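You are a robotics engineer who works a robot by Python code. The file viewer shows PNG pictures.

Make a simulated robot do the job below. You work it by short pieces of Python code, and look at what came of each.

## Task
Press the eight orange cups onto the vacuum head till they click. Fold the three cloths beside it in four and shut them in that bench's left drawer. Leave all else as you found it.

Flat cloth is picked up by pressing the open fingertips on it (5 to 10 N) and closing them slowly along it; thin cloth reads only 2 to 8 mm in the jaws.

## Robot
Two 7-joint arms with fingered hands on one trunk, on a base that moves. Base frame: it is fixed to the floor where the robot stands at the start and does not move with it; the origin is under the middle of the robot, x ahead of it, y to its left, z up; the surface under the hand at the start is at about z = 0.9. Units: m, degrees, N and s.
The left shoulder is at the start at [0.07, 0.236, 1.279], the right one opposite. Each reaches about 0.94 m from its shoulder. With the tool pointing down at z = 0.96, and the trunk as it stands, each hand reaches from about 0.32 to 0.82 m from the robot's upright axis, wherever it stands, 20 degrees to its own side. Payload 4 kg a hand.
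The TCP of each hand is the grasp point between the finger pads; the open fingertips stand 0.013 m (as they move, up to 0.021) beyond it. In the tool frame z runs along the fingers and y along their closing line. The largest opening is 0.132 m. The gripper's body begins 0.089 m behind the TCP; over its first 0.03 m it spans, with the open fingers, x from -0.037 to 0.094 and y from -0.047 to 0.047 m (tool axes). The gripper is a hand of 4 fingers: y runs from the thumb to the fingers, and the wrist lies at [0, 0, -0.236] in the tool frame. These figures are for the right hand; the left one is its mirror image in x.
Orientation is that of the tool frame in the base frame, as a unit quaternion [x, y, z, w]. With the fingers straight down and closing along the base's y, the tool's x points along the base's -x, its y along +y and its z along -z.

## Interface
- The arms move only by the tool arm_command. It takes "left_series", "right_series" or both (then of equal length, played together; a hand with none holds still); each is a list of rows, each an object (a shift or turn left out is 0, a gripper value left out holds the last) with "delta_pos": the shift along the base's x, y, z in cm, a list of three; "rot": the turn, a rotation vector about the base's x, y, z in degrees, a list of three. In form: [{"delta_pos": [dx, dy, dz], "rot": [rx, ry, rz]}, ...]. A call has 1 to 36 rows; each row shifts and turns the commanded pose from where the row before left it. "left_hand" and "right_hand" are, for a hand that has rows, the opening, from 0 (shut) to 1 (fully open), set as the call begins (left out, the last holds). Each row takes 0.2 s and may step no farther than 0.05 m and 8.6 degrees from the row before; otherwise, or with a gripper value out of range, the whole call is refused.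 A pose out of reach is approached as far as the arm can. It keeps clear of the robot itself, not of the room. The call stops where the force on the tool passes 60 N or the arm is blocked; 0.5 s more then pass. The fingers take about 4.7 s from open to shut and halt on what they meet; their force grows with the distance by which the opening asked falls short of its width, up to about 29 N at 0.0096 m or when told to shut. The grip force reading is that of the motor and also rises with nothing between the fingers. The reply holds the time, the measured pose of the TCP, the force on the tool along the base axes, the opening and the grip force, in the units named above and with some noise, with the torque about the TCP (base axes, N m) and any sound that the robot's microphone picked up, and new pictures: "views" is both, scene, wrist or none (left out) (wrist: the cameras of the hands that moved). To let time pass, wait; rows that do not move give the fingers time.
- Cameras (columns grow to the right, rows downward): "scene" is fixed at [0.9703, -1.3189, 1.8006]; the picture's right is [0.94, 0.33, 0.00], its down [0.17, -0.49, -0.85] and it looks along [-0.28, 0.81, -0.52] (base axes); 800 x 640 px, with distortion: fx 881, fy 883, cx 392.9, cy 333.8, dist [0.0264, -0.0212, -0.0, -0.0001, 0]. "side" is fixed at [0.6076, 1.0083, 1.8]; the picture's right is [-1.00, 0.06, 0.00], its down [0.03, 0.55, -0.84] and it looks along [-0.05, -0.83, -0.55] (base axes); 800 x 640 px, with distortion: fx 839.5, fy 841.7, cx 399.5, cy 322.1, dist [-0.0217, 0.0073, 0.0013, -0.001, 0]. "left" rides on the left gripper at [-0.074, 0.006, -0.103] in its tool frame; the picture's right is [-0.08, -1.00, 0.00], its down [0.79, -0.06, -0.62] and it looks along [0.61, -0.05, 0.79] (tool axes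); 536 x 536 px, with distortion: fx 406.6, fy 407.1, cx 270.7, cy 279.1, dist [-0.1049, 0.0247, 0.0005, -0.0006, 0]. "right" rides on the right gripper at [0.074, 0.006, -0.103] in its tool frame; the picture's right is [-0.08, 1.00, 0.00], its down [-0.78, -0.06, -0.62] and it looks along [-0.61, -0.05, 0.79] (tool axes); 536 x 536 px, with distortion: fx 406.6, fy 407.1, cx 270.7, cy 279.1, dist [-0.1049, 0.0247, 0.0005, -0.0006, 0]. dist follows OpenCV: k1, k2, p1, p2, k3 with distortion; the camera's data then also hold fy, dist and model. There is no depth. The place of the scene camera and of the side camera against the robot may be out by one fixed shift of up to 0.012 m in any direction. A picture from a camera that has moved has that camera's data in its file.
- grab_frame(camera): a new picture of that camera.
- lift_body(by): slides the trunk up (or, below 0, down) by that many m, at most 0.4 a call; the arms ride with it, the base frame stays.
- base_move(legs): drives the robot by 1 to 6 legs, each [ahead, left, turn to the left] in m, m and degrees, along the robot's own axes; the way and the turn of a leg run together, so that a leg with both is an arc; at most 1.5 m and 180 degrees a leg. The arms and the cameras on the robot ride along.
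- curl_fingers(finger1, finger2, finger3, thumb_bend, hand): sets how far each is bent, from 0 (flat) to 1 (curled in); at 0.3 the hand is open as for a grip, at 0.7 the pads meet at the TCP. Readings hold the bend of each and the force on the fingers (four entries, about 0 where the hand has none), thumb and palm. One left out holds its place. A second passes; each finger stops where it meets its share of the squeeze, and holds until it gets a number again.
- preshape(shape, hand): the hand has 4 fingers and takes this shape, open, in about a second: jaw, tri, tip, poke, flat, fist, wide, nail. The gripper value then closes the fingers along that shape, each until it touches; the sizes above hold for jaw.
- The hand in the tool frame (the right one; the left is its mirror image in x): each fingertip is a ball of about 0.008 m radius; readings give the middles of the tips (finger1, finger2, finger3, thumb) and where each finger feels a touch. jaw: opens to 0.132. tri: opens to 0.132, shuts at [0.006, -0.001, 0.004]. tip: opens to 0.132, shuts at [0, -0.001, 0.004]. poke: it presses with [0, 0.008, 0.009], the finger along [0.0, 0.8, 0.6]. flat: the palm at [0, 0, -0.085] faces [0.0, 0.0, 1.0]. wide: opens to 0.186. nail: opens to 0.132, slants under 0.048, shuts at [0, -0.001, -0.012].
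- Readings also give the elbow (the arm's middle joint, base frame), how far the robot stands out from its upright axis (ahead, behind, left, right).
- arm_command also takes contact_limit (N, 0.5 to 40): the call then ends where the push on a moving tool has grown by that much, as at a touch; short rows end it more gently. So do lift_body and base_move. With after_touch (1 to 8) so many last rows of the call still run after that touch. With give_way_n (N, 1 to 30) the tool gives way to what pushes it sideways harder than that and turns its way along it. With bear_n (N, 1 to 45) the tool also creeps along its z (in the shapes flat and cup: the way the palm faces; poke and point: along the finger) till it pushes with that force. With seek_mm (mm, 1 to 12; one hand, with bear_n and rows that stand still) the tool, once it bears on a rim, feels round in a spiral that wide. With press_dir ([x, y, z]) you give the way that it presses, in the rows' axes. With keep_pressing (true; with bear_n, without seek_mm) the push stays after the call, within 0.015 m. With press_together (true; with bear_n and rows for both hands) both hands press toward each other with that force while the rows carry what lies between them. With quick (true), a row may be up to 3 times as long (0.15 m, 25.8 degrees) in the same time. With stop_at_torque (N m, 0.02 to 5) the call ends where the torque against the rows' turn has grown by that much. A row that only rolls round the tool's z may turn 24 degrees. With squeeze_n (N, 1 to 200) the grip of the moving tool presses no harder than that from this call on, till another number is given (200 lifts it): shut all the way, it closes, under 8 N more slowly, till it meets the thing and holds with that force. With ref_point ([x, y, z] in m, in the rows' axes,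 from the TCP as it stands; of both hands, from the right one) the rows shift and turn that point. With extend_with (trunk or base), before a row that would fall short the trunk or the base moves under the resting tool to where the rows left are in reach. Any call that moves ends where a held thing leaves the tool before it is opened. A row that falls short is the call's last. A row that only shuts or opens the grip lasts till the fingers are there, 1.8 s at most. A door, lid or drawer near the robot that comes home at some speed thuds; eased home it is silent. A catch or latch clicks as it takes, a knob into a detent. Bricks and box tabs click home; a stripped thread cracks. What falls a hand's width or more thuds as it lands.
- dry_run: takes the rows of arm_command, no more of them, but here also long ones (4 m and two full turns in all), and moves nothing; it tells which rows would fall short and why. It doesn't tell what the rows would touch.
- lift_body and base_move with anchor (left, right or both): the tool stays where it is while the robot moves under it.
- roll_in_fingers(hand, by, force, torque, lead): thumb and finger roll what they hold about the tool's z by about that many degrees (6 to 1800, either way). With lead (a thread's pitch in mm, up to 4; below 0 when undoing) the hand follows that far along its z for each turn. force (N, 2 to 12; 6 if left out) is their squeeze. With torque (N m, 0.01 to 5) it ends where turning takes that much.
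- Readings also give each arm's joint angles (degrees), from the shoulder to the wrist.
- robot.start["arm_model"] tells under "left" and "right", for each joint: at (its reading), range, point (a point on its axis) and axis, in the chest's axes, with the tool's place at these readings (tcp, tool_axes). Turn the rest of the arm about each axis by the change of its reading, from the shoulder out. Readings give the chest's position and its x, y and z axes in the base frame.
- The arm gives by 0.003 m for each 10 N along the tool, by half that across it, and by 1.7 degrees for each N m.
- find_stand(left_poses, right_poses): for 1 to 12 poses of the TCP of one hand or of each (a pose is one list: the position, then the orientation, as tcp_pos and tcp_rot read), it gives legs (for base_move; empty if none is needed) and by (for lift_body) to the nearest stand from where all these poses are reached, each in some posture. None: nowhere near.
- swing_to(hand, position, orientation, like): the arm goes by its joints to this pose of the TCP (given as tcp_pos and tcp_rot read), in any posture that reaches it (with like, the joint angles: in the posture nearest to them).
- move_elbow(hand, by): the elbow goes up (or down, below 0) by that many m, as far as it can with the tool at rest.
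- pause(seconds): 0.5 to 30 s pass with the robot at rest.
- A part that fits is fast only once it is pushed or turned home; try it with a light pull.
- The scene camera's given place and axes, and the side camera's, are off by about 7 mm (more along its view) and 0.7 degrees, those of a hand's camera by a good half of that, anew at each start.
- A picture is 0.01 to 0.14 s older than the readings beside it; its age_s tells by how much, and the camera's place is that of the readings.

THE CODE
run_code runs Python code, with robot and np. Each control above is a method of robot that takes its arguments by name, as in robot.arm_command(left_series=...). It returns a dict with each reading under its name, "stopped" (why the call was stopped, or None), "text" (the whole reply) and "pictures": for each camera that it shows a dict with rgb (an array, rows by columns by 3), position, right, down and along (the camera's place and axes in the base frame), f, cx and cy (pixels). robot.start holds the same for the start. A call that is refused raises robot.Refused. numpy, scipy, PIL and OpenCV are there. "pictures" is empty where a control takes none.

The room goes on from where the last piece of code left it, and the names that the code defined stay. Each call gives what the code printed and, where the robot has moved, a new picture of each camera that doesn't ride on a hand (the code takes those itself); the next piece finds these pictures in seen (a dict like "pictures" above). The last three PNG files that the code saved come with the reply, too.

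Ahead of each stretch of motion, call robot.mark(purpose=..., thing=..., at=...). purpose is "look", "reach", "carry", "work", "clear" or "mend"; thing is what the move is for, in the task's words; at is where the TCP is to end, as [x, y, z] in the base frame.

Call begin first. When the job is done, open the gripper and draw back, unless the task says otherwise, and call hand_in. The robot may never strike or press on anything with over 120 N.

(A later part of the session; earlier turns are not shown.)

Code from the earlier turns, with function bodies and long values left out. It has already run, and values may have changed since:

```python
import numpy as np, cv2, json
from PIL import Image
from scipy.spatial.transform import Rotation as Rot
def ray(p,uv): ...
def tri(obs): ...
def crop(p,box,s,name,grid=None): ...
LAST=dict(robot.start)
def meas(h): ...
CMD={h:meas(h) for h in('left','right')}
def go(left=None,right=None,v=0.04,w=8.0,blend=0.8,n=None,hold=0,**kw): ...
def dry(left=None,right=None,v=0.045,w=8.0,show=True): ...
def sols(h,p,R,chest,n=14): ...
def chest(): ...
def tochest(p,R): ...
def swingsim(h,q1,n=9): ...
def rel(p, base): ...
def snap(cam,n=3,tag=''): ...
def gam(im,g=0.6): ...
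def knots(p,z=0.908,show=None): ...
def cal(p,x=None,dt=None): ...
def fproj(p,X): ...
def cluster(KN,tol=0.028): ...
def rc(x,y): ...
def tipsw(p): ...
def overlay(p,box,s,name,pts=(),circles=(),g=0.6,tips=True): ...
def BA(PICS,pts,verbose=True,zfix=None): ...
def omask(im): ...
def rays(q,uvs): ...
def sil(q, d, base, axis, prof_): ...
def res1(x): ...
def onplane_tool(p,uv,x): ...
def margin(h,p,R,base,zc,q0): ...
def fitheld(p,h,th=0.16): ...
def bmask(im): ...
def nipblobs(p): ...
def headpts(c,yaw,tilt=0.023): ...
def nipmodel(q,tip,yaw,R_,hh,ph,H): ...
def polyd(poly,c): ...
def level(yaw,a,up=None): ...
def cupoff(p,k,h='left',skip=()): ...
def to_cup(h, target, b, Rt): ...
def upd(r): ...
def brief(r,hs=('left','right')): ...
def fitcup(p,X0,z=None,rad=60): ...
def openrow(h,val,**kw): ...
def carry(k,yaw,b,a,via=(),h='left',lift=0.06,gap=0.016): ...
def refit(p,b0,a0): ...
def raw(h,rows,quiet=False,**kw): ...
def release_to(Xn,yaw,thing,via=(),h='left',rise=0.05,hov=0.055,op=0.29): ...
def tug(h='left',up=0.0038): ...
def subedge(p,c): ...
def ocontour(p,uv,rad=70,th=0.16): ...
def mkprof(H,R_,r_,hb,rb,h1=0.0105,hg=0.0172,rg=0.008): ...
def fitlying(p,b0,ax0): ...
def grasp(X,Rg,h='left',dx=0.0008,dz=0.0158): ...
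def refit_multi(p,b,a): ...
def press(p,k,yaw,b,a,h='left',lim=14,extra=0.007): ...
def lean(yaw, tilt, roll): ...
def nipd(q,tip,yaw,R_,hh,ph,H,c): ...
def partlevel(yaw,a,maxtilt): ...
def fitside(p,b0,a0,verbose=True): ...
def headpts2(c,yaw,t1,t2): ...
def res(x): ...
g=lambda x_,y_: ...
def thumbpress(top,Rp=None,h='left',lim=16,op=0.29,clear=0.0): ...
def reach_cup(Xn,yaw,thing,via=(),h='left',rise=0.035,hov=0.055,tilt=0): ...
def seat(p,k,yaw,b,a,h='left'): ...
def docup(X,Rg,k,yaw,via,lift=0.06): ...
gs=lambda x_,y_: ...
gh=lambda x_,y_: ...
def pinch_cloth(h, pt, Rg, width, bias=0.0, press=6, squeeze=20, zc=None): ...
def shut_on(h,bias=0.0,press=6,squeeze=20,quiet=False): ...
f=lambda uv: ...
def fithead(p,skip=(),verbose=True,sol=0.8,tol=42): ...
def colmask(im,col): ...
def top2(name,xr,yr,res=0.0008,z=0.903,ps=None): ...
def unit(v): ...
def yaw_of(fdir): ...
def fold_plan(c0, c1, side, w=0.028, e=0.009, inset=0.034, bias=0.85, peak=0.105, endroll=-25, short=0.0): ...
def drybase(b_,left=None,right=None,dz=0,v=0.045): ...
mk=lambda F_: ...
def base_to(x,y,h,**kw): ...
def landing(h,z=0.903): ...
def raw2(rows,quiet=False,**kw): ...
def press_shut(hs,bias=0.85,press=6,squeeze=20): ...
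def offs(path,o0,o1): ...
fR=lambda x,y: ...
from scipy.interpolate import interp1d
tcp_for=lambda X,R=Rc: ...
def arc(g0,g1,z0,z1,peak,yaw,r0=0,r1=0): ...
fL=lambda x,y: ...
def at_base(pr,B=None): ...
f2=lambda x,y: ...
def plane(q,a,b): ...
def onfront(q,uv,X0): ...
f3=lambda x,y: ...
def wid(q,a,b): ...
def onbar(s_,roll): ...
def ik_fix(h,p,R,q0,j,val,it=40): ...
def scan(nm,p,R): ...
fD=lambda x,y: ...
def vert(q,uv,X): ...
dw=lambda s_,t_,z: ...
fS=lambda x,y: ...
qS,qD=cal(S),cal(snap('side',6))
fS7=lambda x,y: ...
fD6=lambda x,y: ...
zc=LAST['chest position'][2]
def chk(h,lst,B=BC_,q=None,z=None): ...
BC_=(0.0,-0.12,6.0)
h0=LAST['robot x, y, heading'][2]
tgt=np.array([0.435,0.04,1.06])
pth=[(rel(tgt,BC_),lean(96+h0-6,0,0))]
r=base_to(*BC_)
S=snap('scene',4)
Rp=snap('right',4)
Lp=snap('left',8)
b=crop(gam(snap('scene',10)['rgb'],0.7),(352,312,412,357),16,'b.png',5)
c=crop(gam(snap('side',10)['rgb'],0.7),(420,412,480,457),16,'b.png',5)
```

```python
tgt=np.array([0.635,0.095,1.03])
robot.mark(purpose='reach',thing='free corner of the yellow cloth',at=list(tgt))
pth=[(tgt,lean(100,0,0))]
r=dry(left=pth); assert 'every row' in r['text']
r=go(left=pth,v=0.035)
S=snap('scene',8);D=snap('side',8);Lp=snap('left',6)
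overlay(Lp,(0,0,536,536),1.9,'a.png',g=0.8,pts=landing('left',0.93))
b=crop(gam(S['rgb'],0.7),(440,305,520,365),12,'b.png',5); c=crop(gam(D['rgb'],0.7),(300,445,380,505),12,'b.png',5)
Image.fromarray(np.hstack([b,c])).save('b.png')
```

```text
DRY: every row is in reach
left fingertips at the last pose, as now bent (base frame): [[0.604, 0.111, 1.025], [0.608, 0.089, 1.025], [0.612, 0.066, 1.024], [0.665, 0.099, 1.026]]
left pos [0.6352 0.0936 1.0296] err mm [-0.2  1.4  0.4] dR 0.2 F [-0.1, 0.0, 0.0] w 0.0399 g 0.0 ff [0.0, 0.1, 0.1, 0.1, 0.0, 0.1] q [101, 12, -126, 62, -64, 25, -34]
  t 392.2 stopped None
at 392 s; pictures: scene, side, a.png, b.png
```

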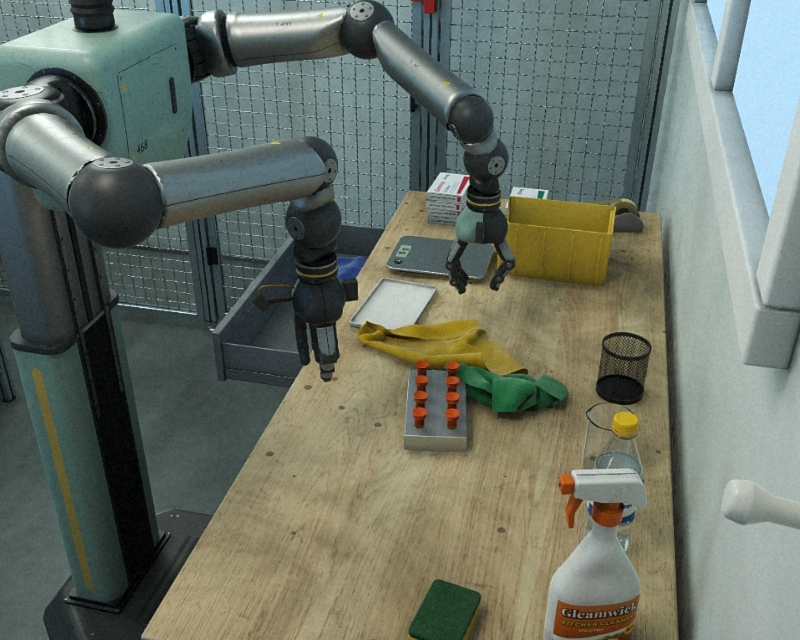

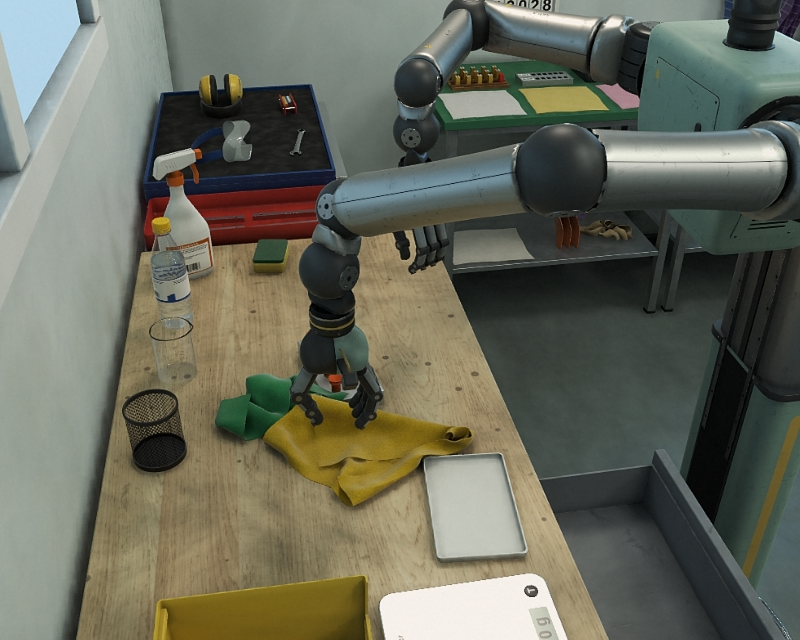

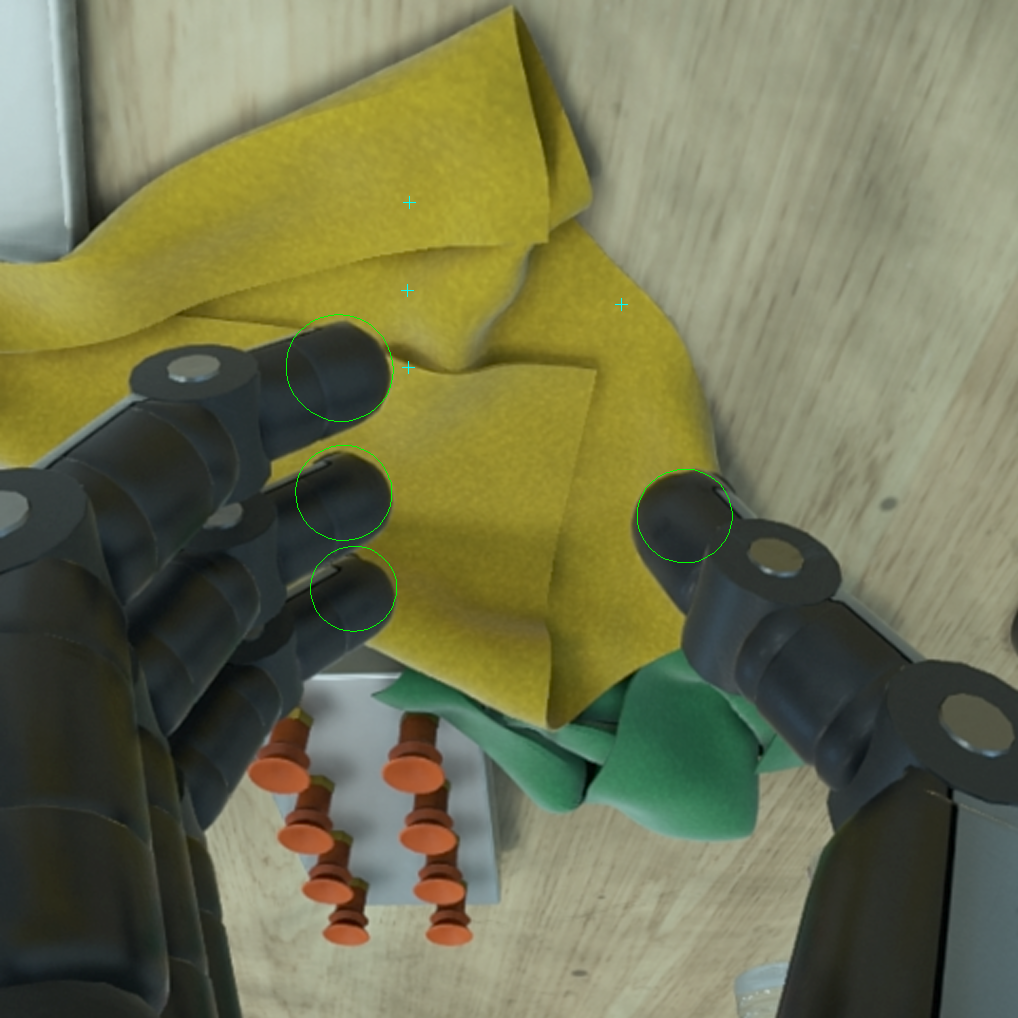

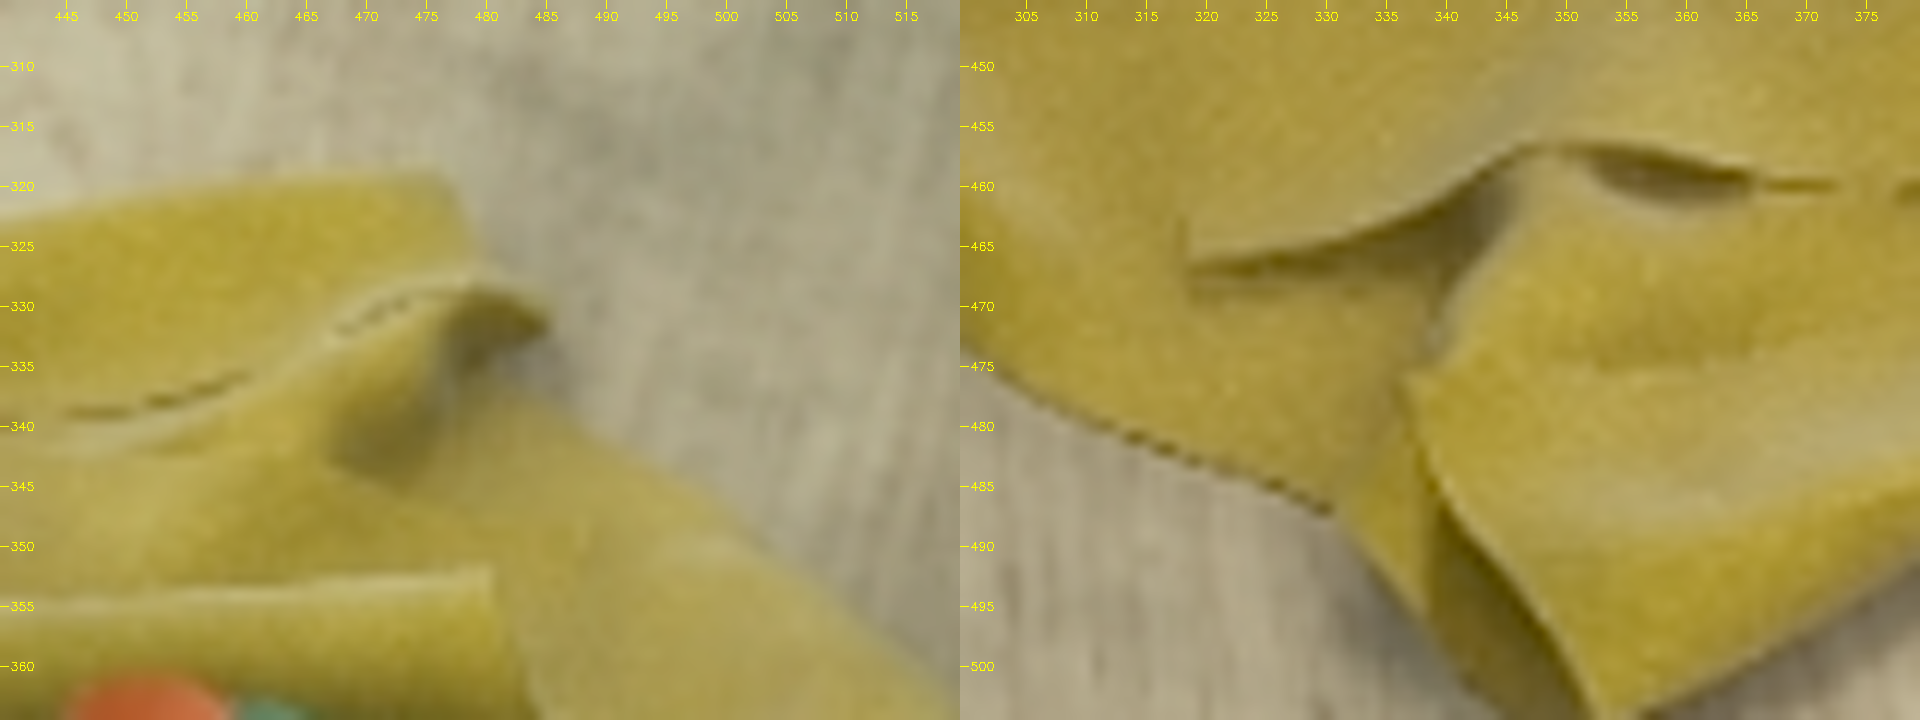

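```python
qS,qD,qL=cal(S),cal(D),cal(Lp); f19=lambda x,y:((x+.5)/1.9-.5,(y+.5)/1.9-.5)
fS=lambda x,y:(440+(x+.5)/12-.5,305+(y+.5)/12-.5); fD=lambda x,y:(300+(x-960+.5)/12-.5,445+(y+.5)/12-.5)
print('L corner',tri([(qL,f19(549,243)),(qD,fD(1404,372))]),tri([(qL,f19(549,243)),(qS,fS(470,290))]))
print('L fold top',tri([(qL,f19(513,7)),(qD,(353,505.5)),(qS,fS(442,175))]))
print('base pleat tip',tri([(qL,f19(592,205)),(qS,fS(549,322))]),tri([(qL,f19(592,205)),(qD,fD(1335,495))]))
print('R corner',tri([(qL,f19(596,370)),(qD,fD(1184,268))]))
print('R fold top',tri([(qL,f19(552,728)),(qS,fS(489,568)),(qD,(310,394))]))
print('bump',tri([(qL,f19(455,372)),(qD,fD(1540,148))]))
crop(gam(Lp['rgb'],0.8),(200,0,360,220),5,'a.png',10);
```

```text
L corner (array([0.64147217, 0.10959519, 0.92853568]), [0.0003, 0.0003]) (array([0.64090908, 0.10665728, 0.92005983]), [0.0019, 0.0019])
L fold top (array([0.61996372, 0.15717707, 0.91116272]), [0.0017, 0.0023, 0.0019])
base pleat tip (array([0.6512852 , 0.11711432, 0.91027107]), [0.0014, 0.0014]) (array([0.65077824, 0.11936291, 0.91811552]), [0.0006, 0.0006])
R corner (array([0.66930383, 0.06898911, 0.90933992]), [0.0004, 0.0004])
R fold top (array([ 0.68073147, -0.0401308 ,  0.96377961]), [0.0024, 0.0022, 0.0009])
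bump (array([0.62472876, 0.064524  , 0.92288636]), [0.0008, 0.0008])
at 392 s; pictures: a.png
```

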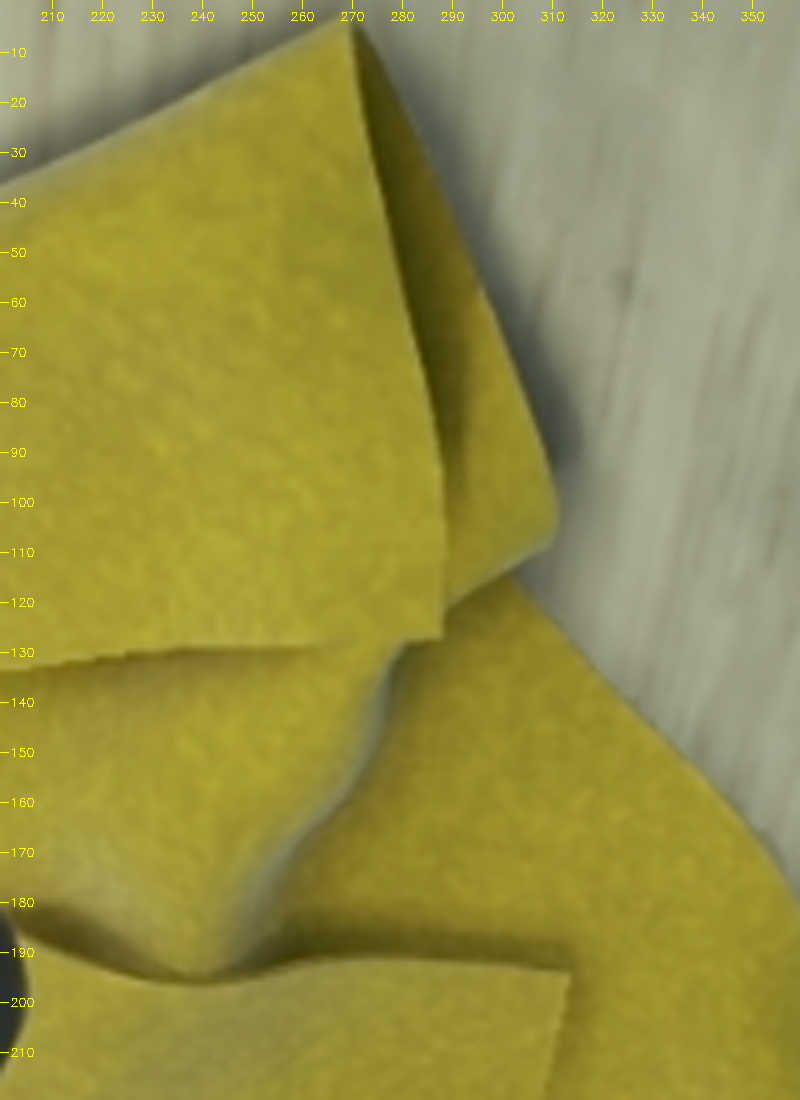

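```python
pw=np.array([0.630,0.126,0.9225]); Rw=lean(104,0,0)
UPY=[(np.array([0.625,0.12,0.97]),Rw),(np.array([0.585,0.085,1.10]),lean(100,12,0)),(np.array([0.51,0.02,1.20]),lean(96,24,0)),(np.array([0.465,-0.015,1.235]),lean(96,28,0))]
r=dry(left=[(pw,Rw)]+UPY,v=0.03); assert 'every row' in r['text']
robot.mark(purpose='reach',thing='edge of the yellow cloth',at=list(pw))
r=go(left=[(pw+[0,0,0.035],Rw),(pw,Rw)],v=0.022,left_hand=0.03/0.132,quiet=True)
r=press_shut(['left'],0.3,5,20)
Lp0=snap('left',1)
robot.mark(purpose='work',thing='lift the yellow cloth so that it hangs open',at=list(UPY[-1][0]))
r=go(left=UPY[:2],v=0.025)
S=snap('scene',2);D=snap('side',2);Lp=snap('left',1)
Image.fromarray(np.hstack([overlay(Lp0,(0,0,536,536),1.5,None,g=0.8),overlay(Lp,(0,0,536,536),1.5,None,g=0.8)])).save('a.png')
```

```text
DRY: every row is in reach
left fingertips at the last pose, as now bent (base frame): [[0.436, -0.001, 1.22], [0.438, -0.021, 1.23], [0.44, -0.042, 1.24], [0.496, -0.015, 1.231]]
left pos [0.6304 0.1245 0.9163] err mm [0. 0. 0.] dR 0.0 F [0.3, -1.1, 4.9] w 0.0294 g 0.0 ff [0.0, 0.0, 0.0, 0.0, 0.0, 0.1] q [88, 12, -126, 51, -58, 20, -36]
  t 395.4 stopped None 
left pos [0.6272 0.1234 0.9169] err mm [0. 0. 0.] dR 0.0 F [1.5, 0.3, 4.7] w 0.0 g 20.4 ff [0.0, 0.1, 0.0, 0.0, 0.0, 0.0] q [88, 13, -126, 53, -58, 19, -35]
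  t 399.2 stopped None 
left pos [0.5838 0.0854 1.0982] err mm [ 1.2 -0.4  1.8] dR 0.0 F [-0.5, -0.1, -0.3] w 0.0 g 20.2 ff [0.1, 0.0, 0.0, 0.1, 0.0, 0.0] q [106, 31, -113, 85, -65, 21, -29]
  t 401.7 stopped None
at 403 s; pictures: scene, side, a.png
```

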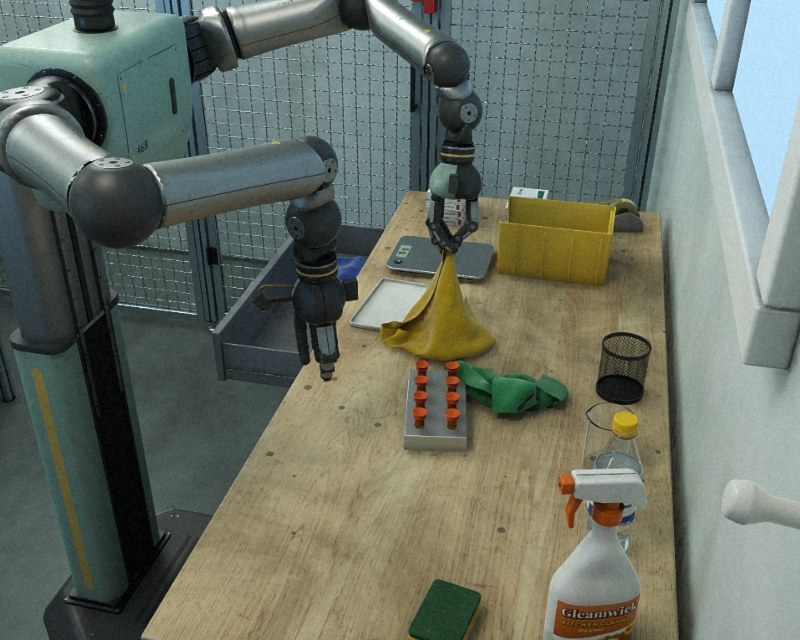

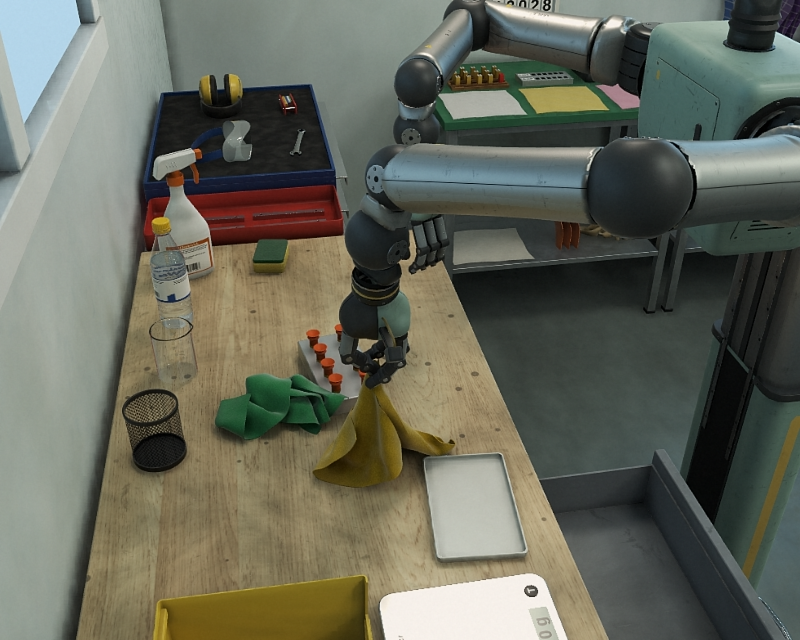

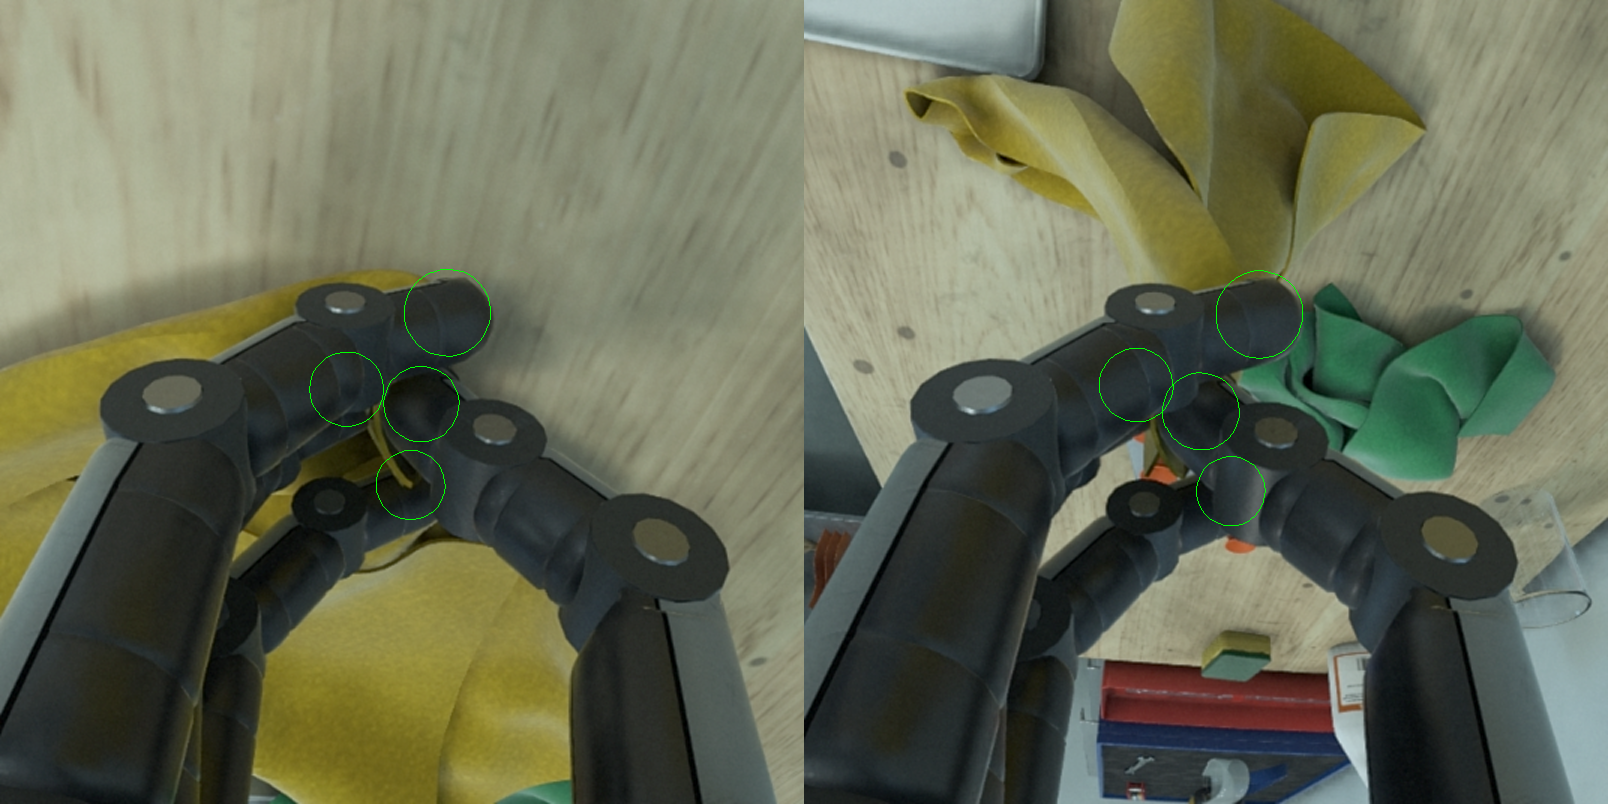

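```python
UP2=[(np.array([0.565,0.055,1.21]),lean(98,22,0)),(np.array([0.52,0.005,1.26]),lean(96,30,0)),(np.array([0.465,-0.04,1.265]),lean(96,32,0))]
r=dry(left=UP2,v=0.03); assert 'every row' in r['text']
r=go(left=UP2,v=0.022)
r=robot.pause(seconds=0.8)
S=snap('scene',4);D=snap('side',4);Lp=snap('left',2);Rp=snap('right',2)
Image.fromarray(np.hstack([overlay(Lp,(0,0,536,536),1.5,None,g=0.8),overlay(Rp,(0,0,536,536),1.5,None,g=0.8)])).save('a.png')
```

```text
DRY: every row is in reach
left fingertips at the last pose, as now bent (base frame): [[0.47, -0.02, 1.251], [0.45, -0.046, 1.257], [0.473, -0.059, 1.275], [0.463, -0.04, 1.263]]
left pos [ 0.464  -0.0394  1.2631] err mm [ 1.  -0.6  1.9] dR 0.3 F [-1.0, 0.3, -0.4] w 0.0 g 20.1 ff [0.0, 0.0, 0.1, 0.1, 0.0, 0.0] q [112, 44, -92, 115, -62, 27, -6]
  t 406.9 stopped None
at 410 s; pictures: scene, side, a.png
```

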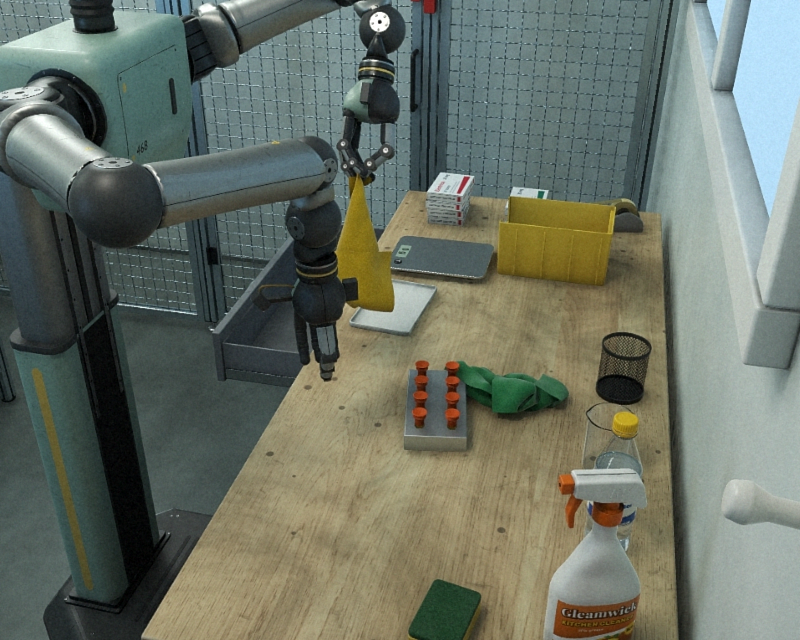

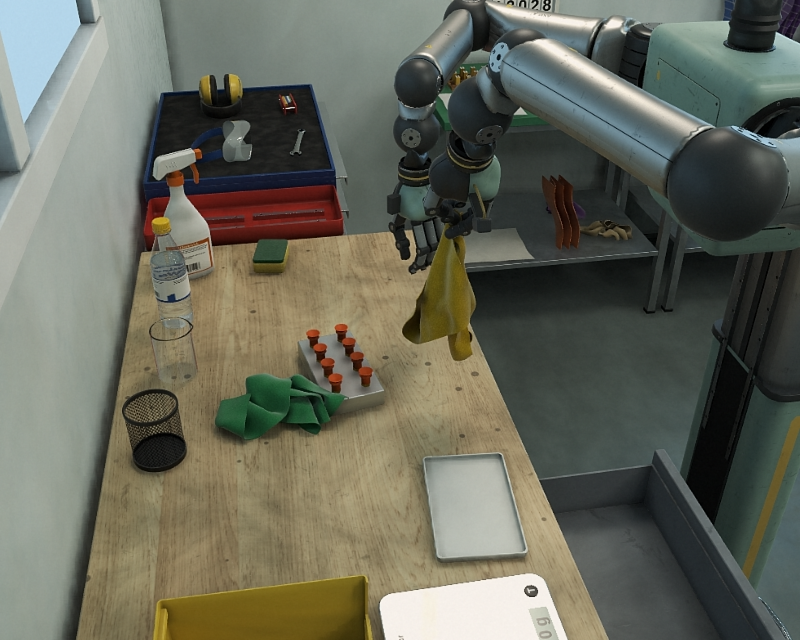

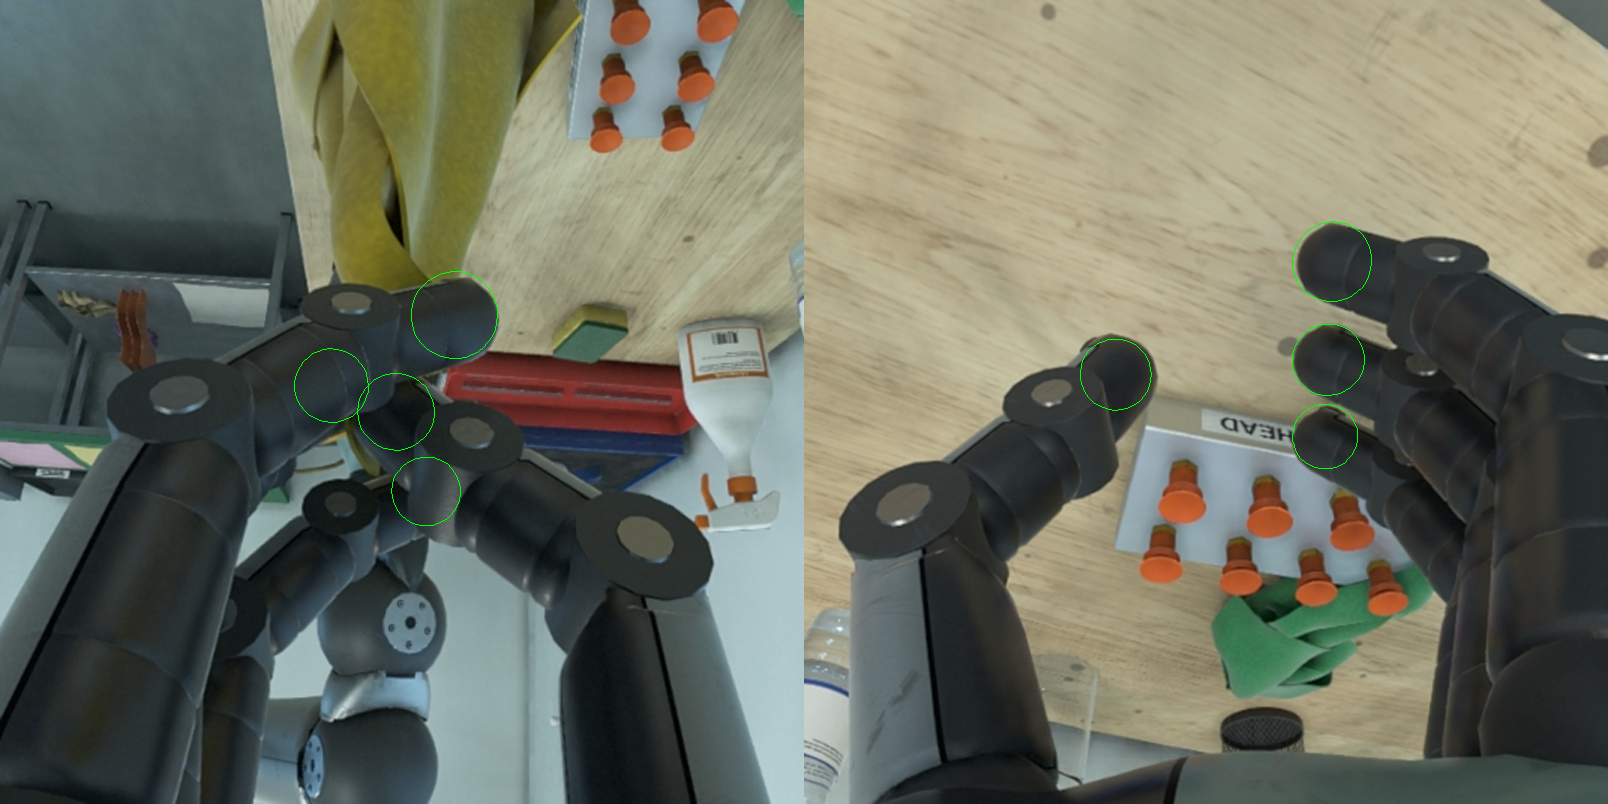

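```python
tgt=np.array([0.46,-0.22,1.09]); RR_=lean(96,-45,0); print(RR_.apply([0,0,1]).round(2),RR_.apply([1,0,0]).round(2))
r=dry(right=[(tgt,RR_)]); assert 'every row' in r['text']
robot.mark(purpose='reach',thing='hanging corner of the yellow cloth',at=list(tgt))
r=go(right=[(tgt,RR_)],v=0.03,right_hand=0.045/0.132)
S=snap('scene',6);D=snap('side',6);Rp=snap('right',3)
overlay(Rp,(0,0,536,536),1.9,'a.png',g=0.8)
b=crop(gam(S['rgb'],0.7),(300,160,420,340),6,'b.png',10); c=crop(gam(D['rgb'],0.7),(380,200,500,380),6,'b.png',10)
Image.fromarray(np.hstack([b,c])).save('b.png')
```

```text
[-0.07  0.7  -0.71] [ 0.07 -0.7  -0.71]
DRY: every row is in reach
right fingertips at the last pose, as now bent (base frame): [[0.44, -0.236, 1.069], [0.438, -0.221, 1.086], [0.436, -0.205, 1.102], [0.486, -0.216, 1.086]]
right pos [ 0.4615 -0.2217  1.0895] err mm [-1.5  1.7  0.5] dR 0.2 F [-0.3, -5.1, 0.2] w 0.0435 g 0.2 ff [0.1, 0.1, 0.0, 0.0, 0.0, 0.0] q [88, 67, -100, 117, -44, 22, -35]
  t 412.8 stopped None
at 413 s; pictures: scene, side, a.png, b.png
```

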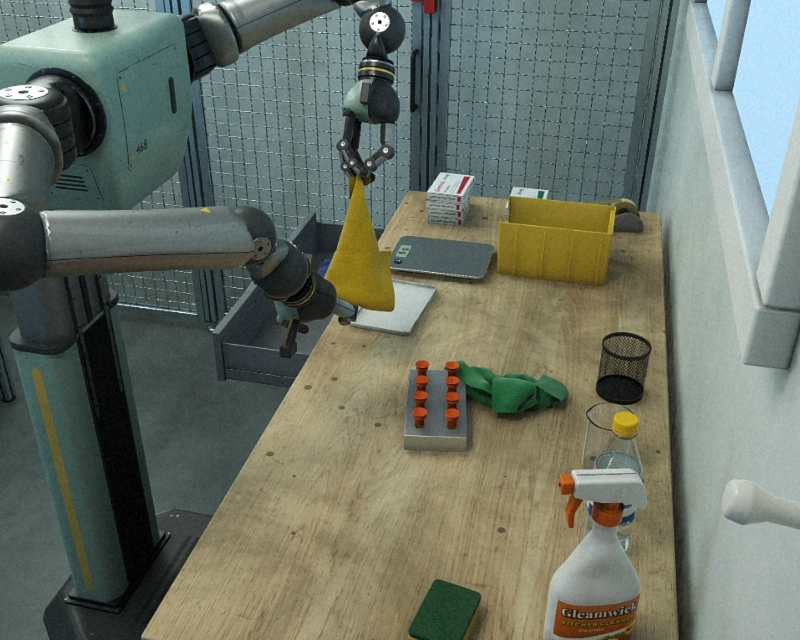

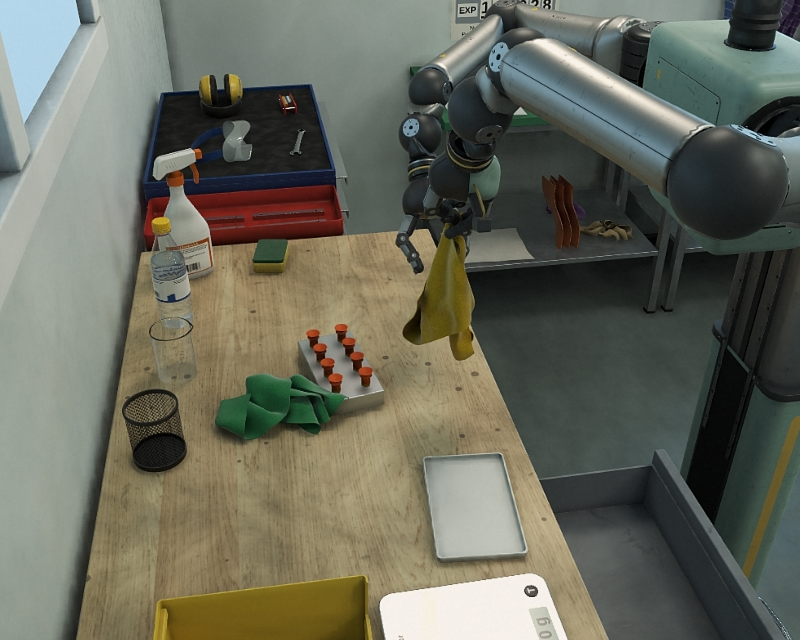

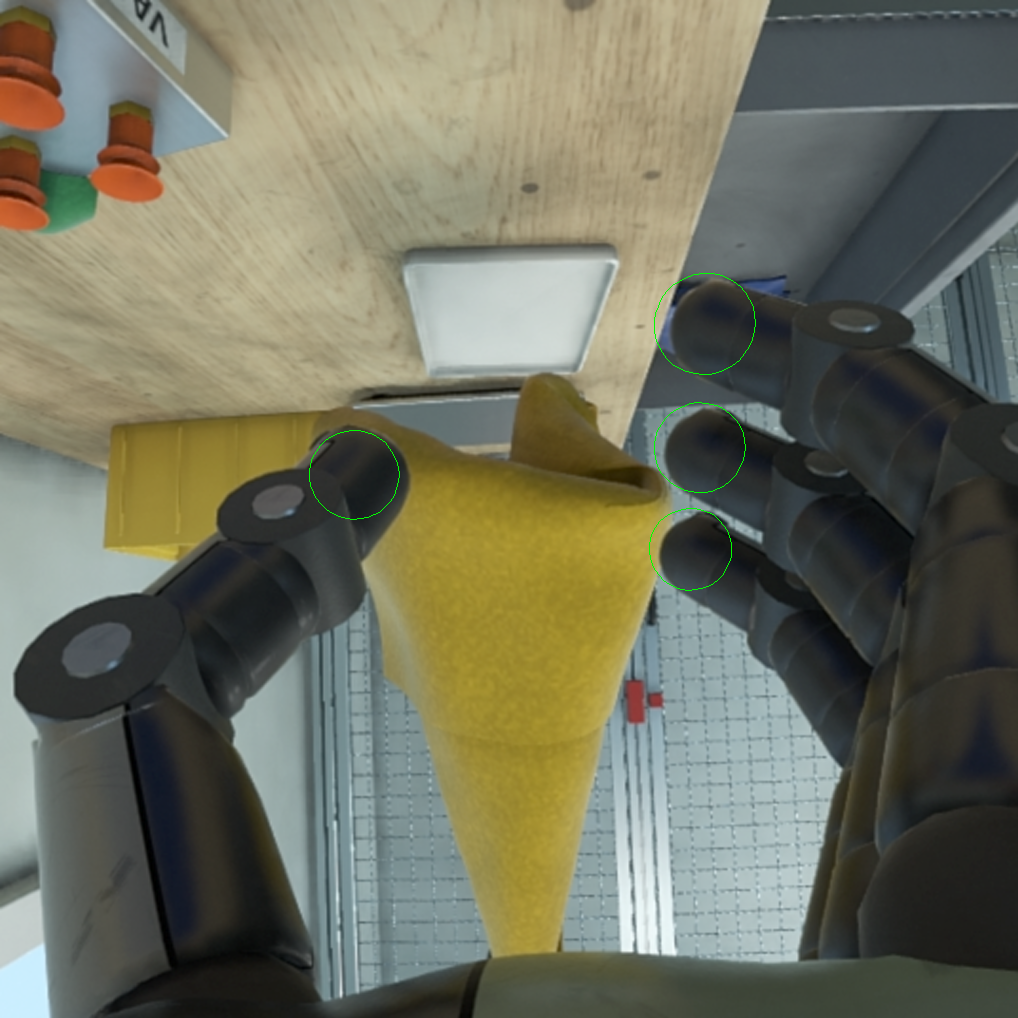

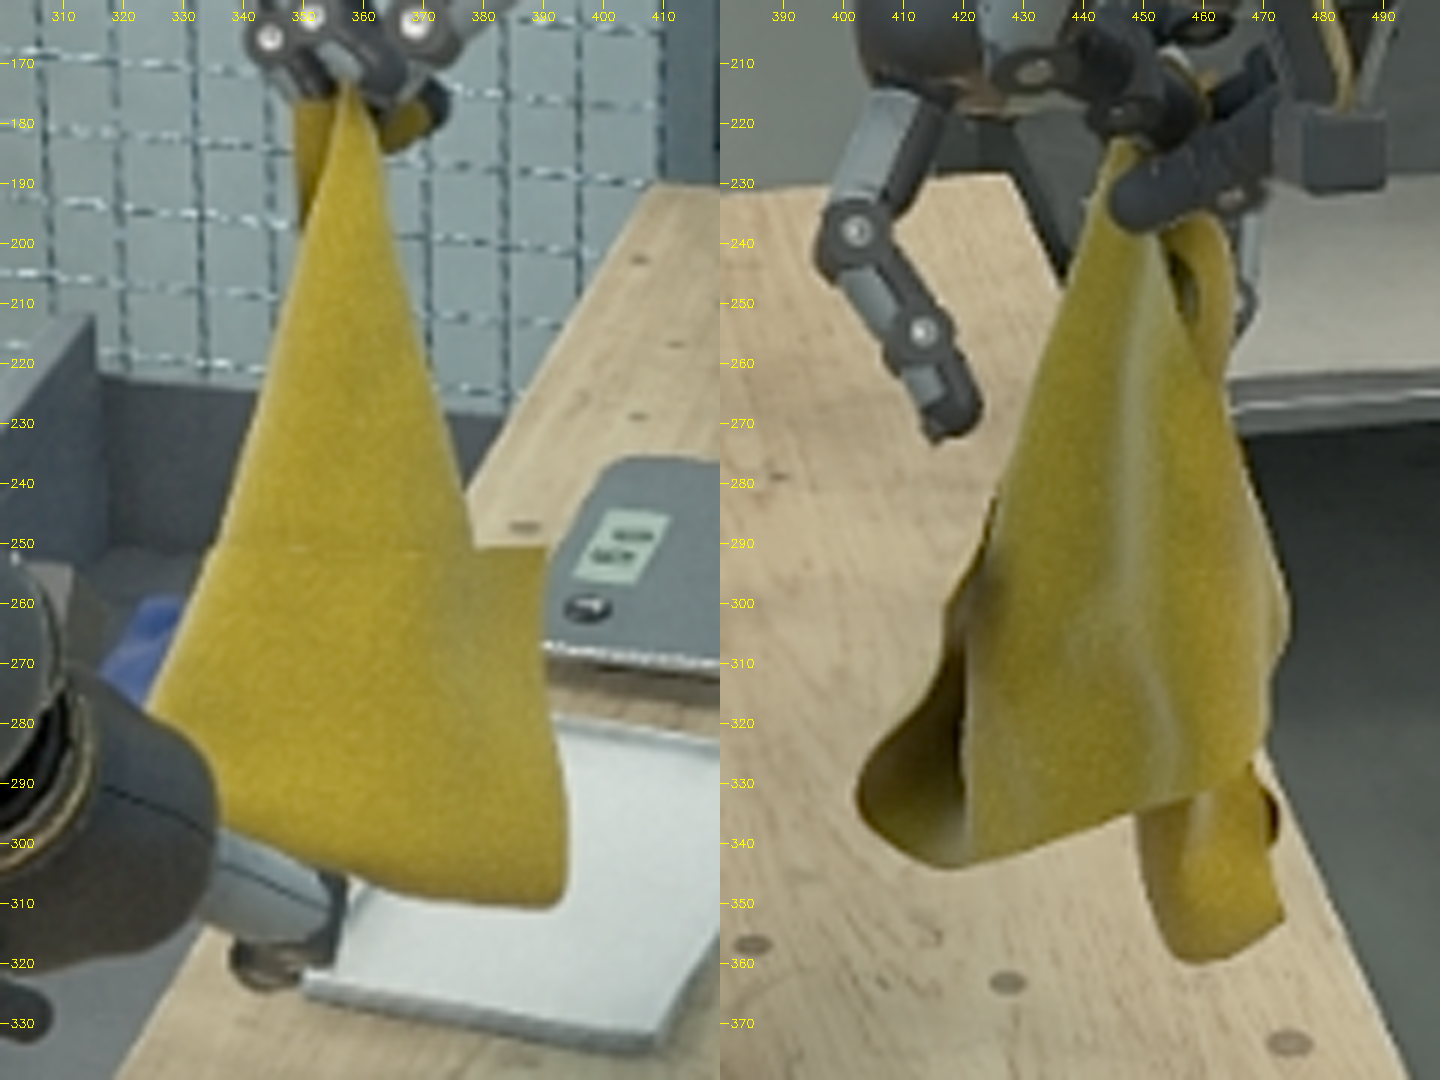

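```python
qS,qD,qR=cal(S),cal(D),cal(Rp)
fS=lambda x,y:(300+(x+.5)/6-.5,160+(y+.5)/6-.5); fD=lambda x,y:(380+(x-720+.5)/6-.5,200+(y+.5)/6-.5)
Cn,e=tri([(qS,fS(545,546)),(qR,f19(385,679))]); print('corner',Cn,e,'in side',(fproj(qD,Cn)[0]-[380,200])*6+[720,0])
print('fold end',tri([(qS,fS(565,860)),(qD,fD(858,795))]))
def curve(qa,A,qb,B,rng_=(0.1,2.0)):
    B=np.array(B); t=np.linspace(0,1,500); Bd=interp1d(np.linspace(0,1,len(B)),B,axis=0)(t); out=[]
    for a in A:
        o,d=ray(qa,a); X=o+np.outer(np.linspace(*rng_,4000),d); uv=fproj(qb,X)
        dd=np.linalg.norm(uv[:,None]-Bd[None,::2],axis=2).min(1); k=np.nanargmin(dd); out.append(X[k]); print(X[k].round(3),round(dd[k],2))
    return np.array(out)
curve(qS,[fS(*p) for p in [(545,546),(510,547),(475,548),(400,552),(300,551),(215,548)]],qR,[f19(*p) for p in [(385,679),(408,697),(425,722),(440,735),(480,744),(530,745),(575,739),(603,728)]],(1.2,1.7));
crop(gam(Rp['rgb'],0.8),(170,290,350,440),6,'a.png',10);
```

```text
corner [ 0.50991528 -0.03946448  1.1334981 ] [0.0013, 0.0013] in side [946.15175672 600.9198278 ]
fold end (array([ 0.52983611, -0.0754585 ,  1.05262181]), [0.0002, 0.0002])
[ 0.511 -0.039  1.133] 3.37
[ 0.504 -0.051  1.136] 0.12
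[ 0.498 -0.062  1.14 ] 0.12
[ 0.486 -0.09   1.15 ] 0.04
[ 0.462 -0.104  1.153] 0.25
[ 0.437 -0.105  1.15 ] 0.11
at 413 s; pictures: a.png
```

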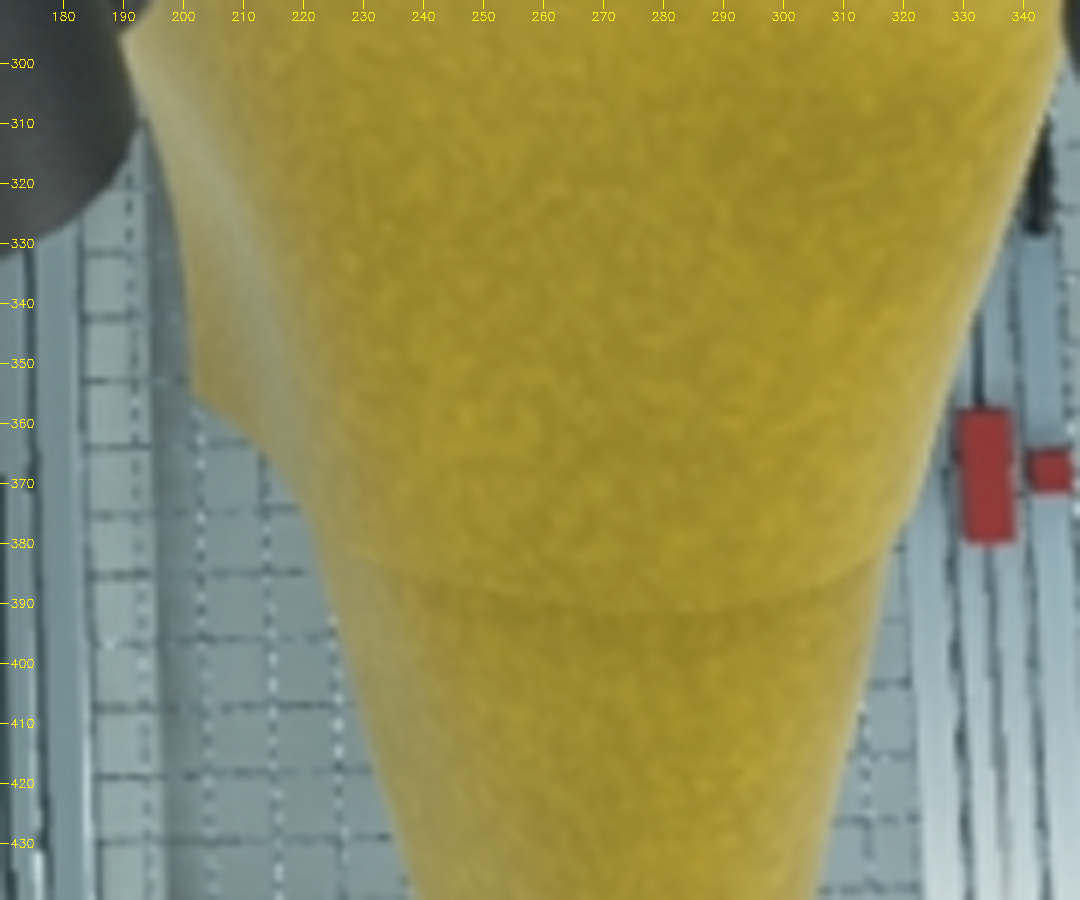

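```python
Pl,Rl=CMD['left']; spin=lambda R,a:R*Rot.from_euler('z',a,degrees=True)
Rb=lean(96,28,0)
TW=[(np.array([0.47,-0.04,1.26]),spin(lean(96,30,0),70)),(np.array([0.48,-0.04,1.25]),spin(Rb,138))]
r=dry(left=TW,w=8); assert 'every row' in r['text']
robot.mark(purpose='work',thing='turn the hanging yellow cloth to offer its corner',at=list(TW[-1][0]))
r=go(left=TW,w=8)
r=robot.pause(seconds=1.0)
S=snap('scene',4);D=snap('side',4);Rp=snap('right',3)
overlay(Rp,(0,0,536,536),1.9,'a.png',g=0.8)
b=crop(gam(S['rgb'],0.7),(300,160,420,340),6,'b.png',10); c=crop(gam(D['rgb'],0.7),(380,200,500,380),6,'b.png',10)
Image.fromarray(np.hstack([b,c])).save('b.png')
```

```text
DRY: every row is in reach
left fingertips at the last pose, as now bent (base frame): [[0.49, -0.058, 1.259], [0.489, -0.034, 1.237], [0.457, -0.032, 1.242], [0.48, -0.039, 1.248]]
left pos [ 0.4794 -0.0397  1.2484] err mm [ 0.6 -0.3  1.6] dR 0.3 F [0.0, 1.5, -0.1] w 0.0 g 19.7 ff [0.0, 0.0, 0.0, 0.1, 0.0, 0.0] q [124, 38, -110, 112, -51, 30, -142]
  t 417.4 stopped None
at 420 s; pictures: scene, side, a.png, b.png
```

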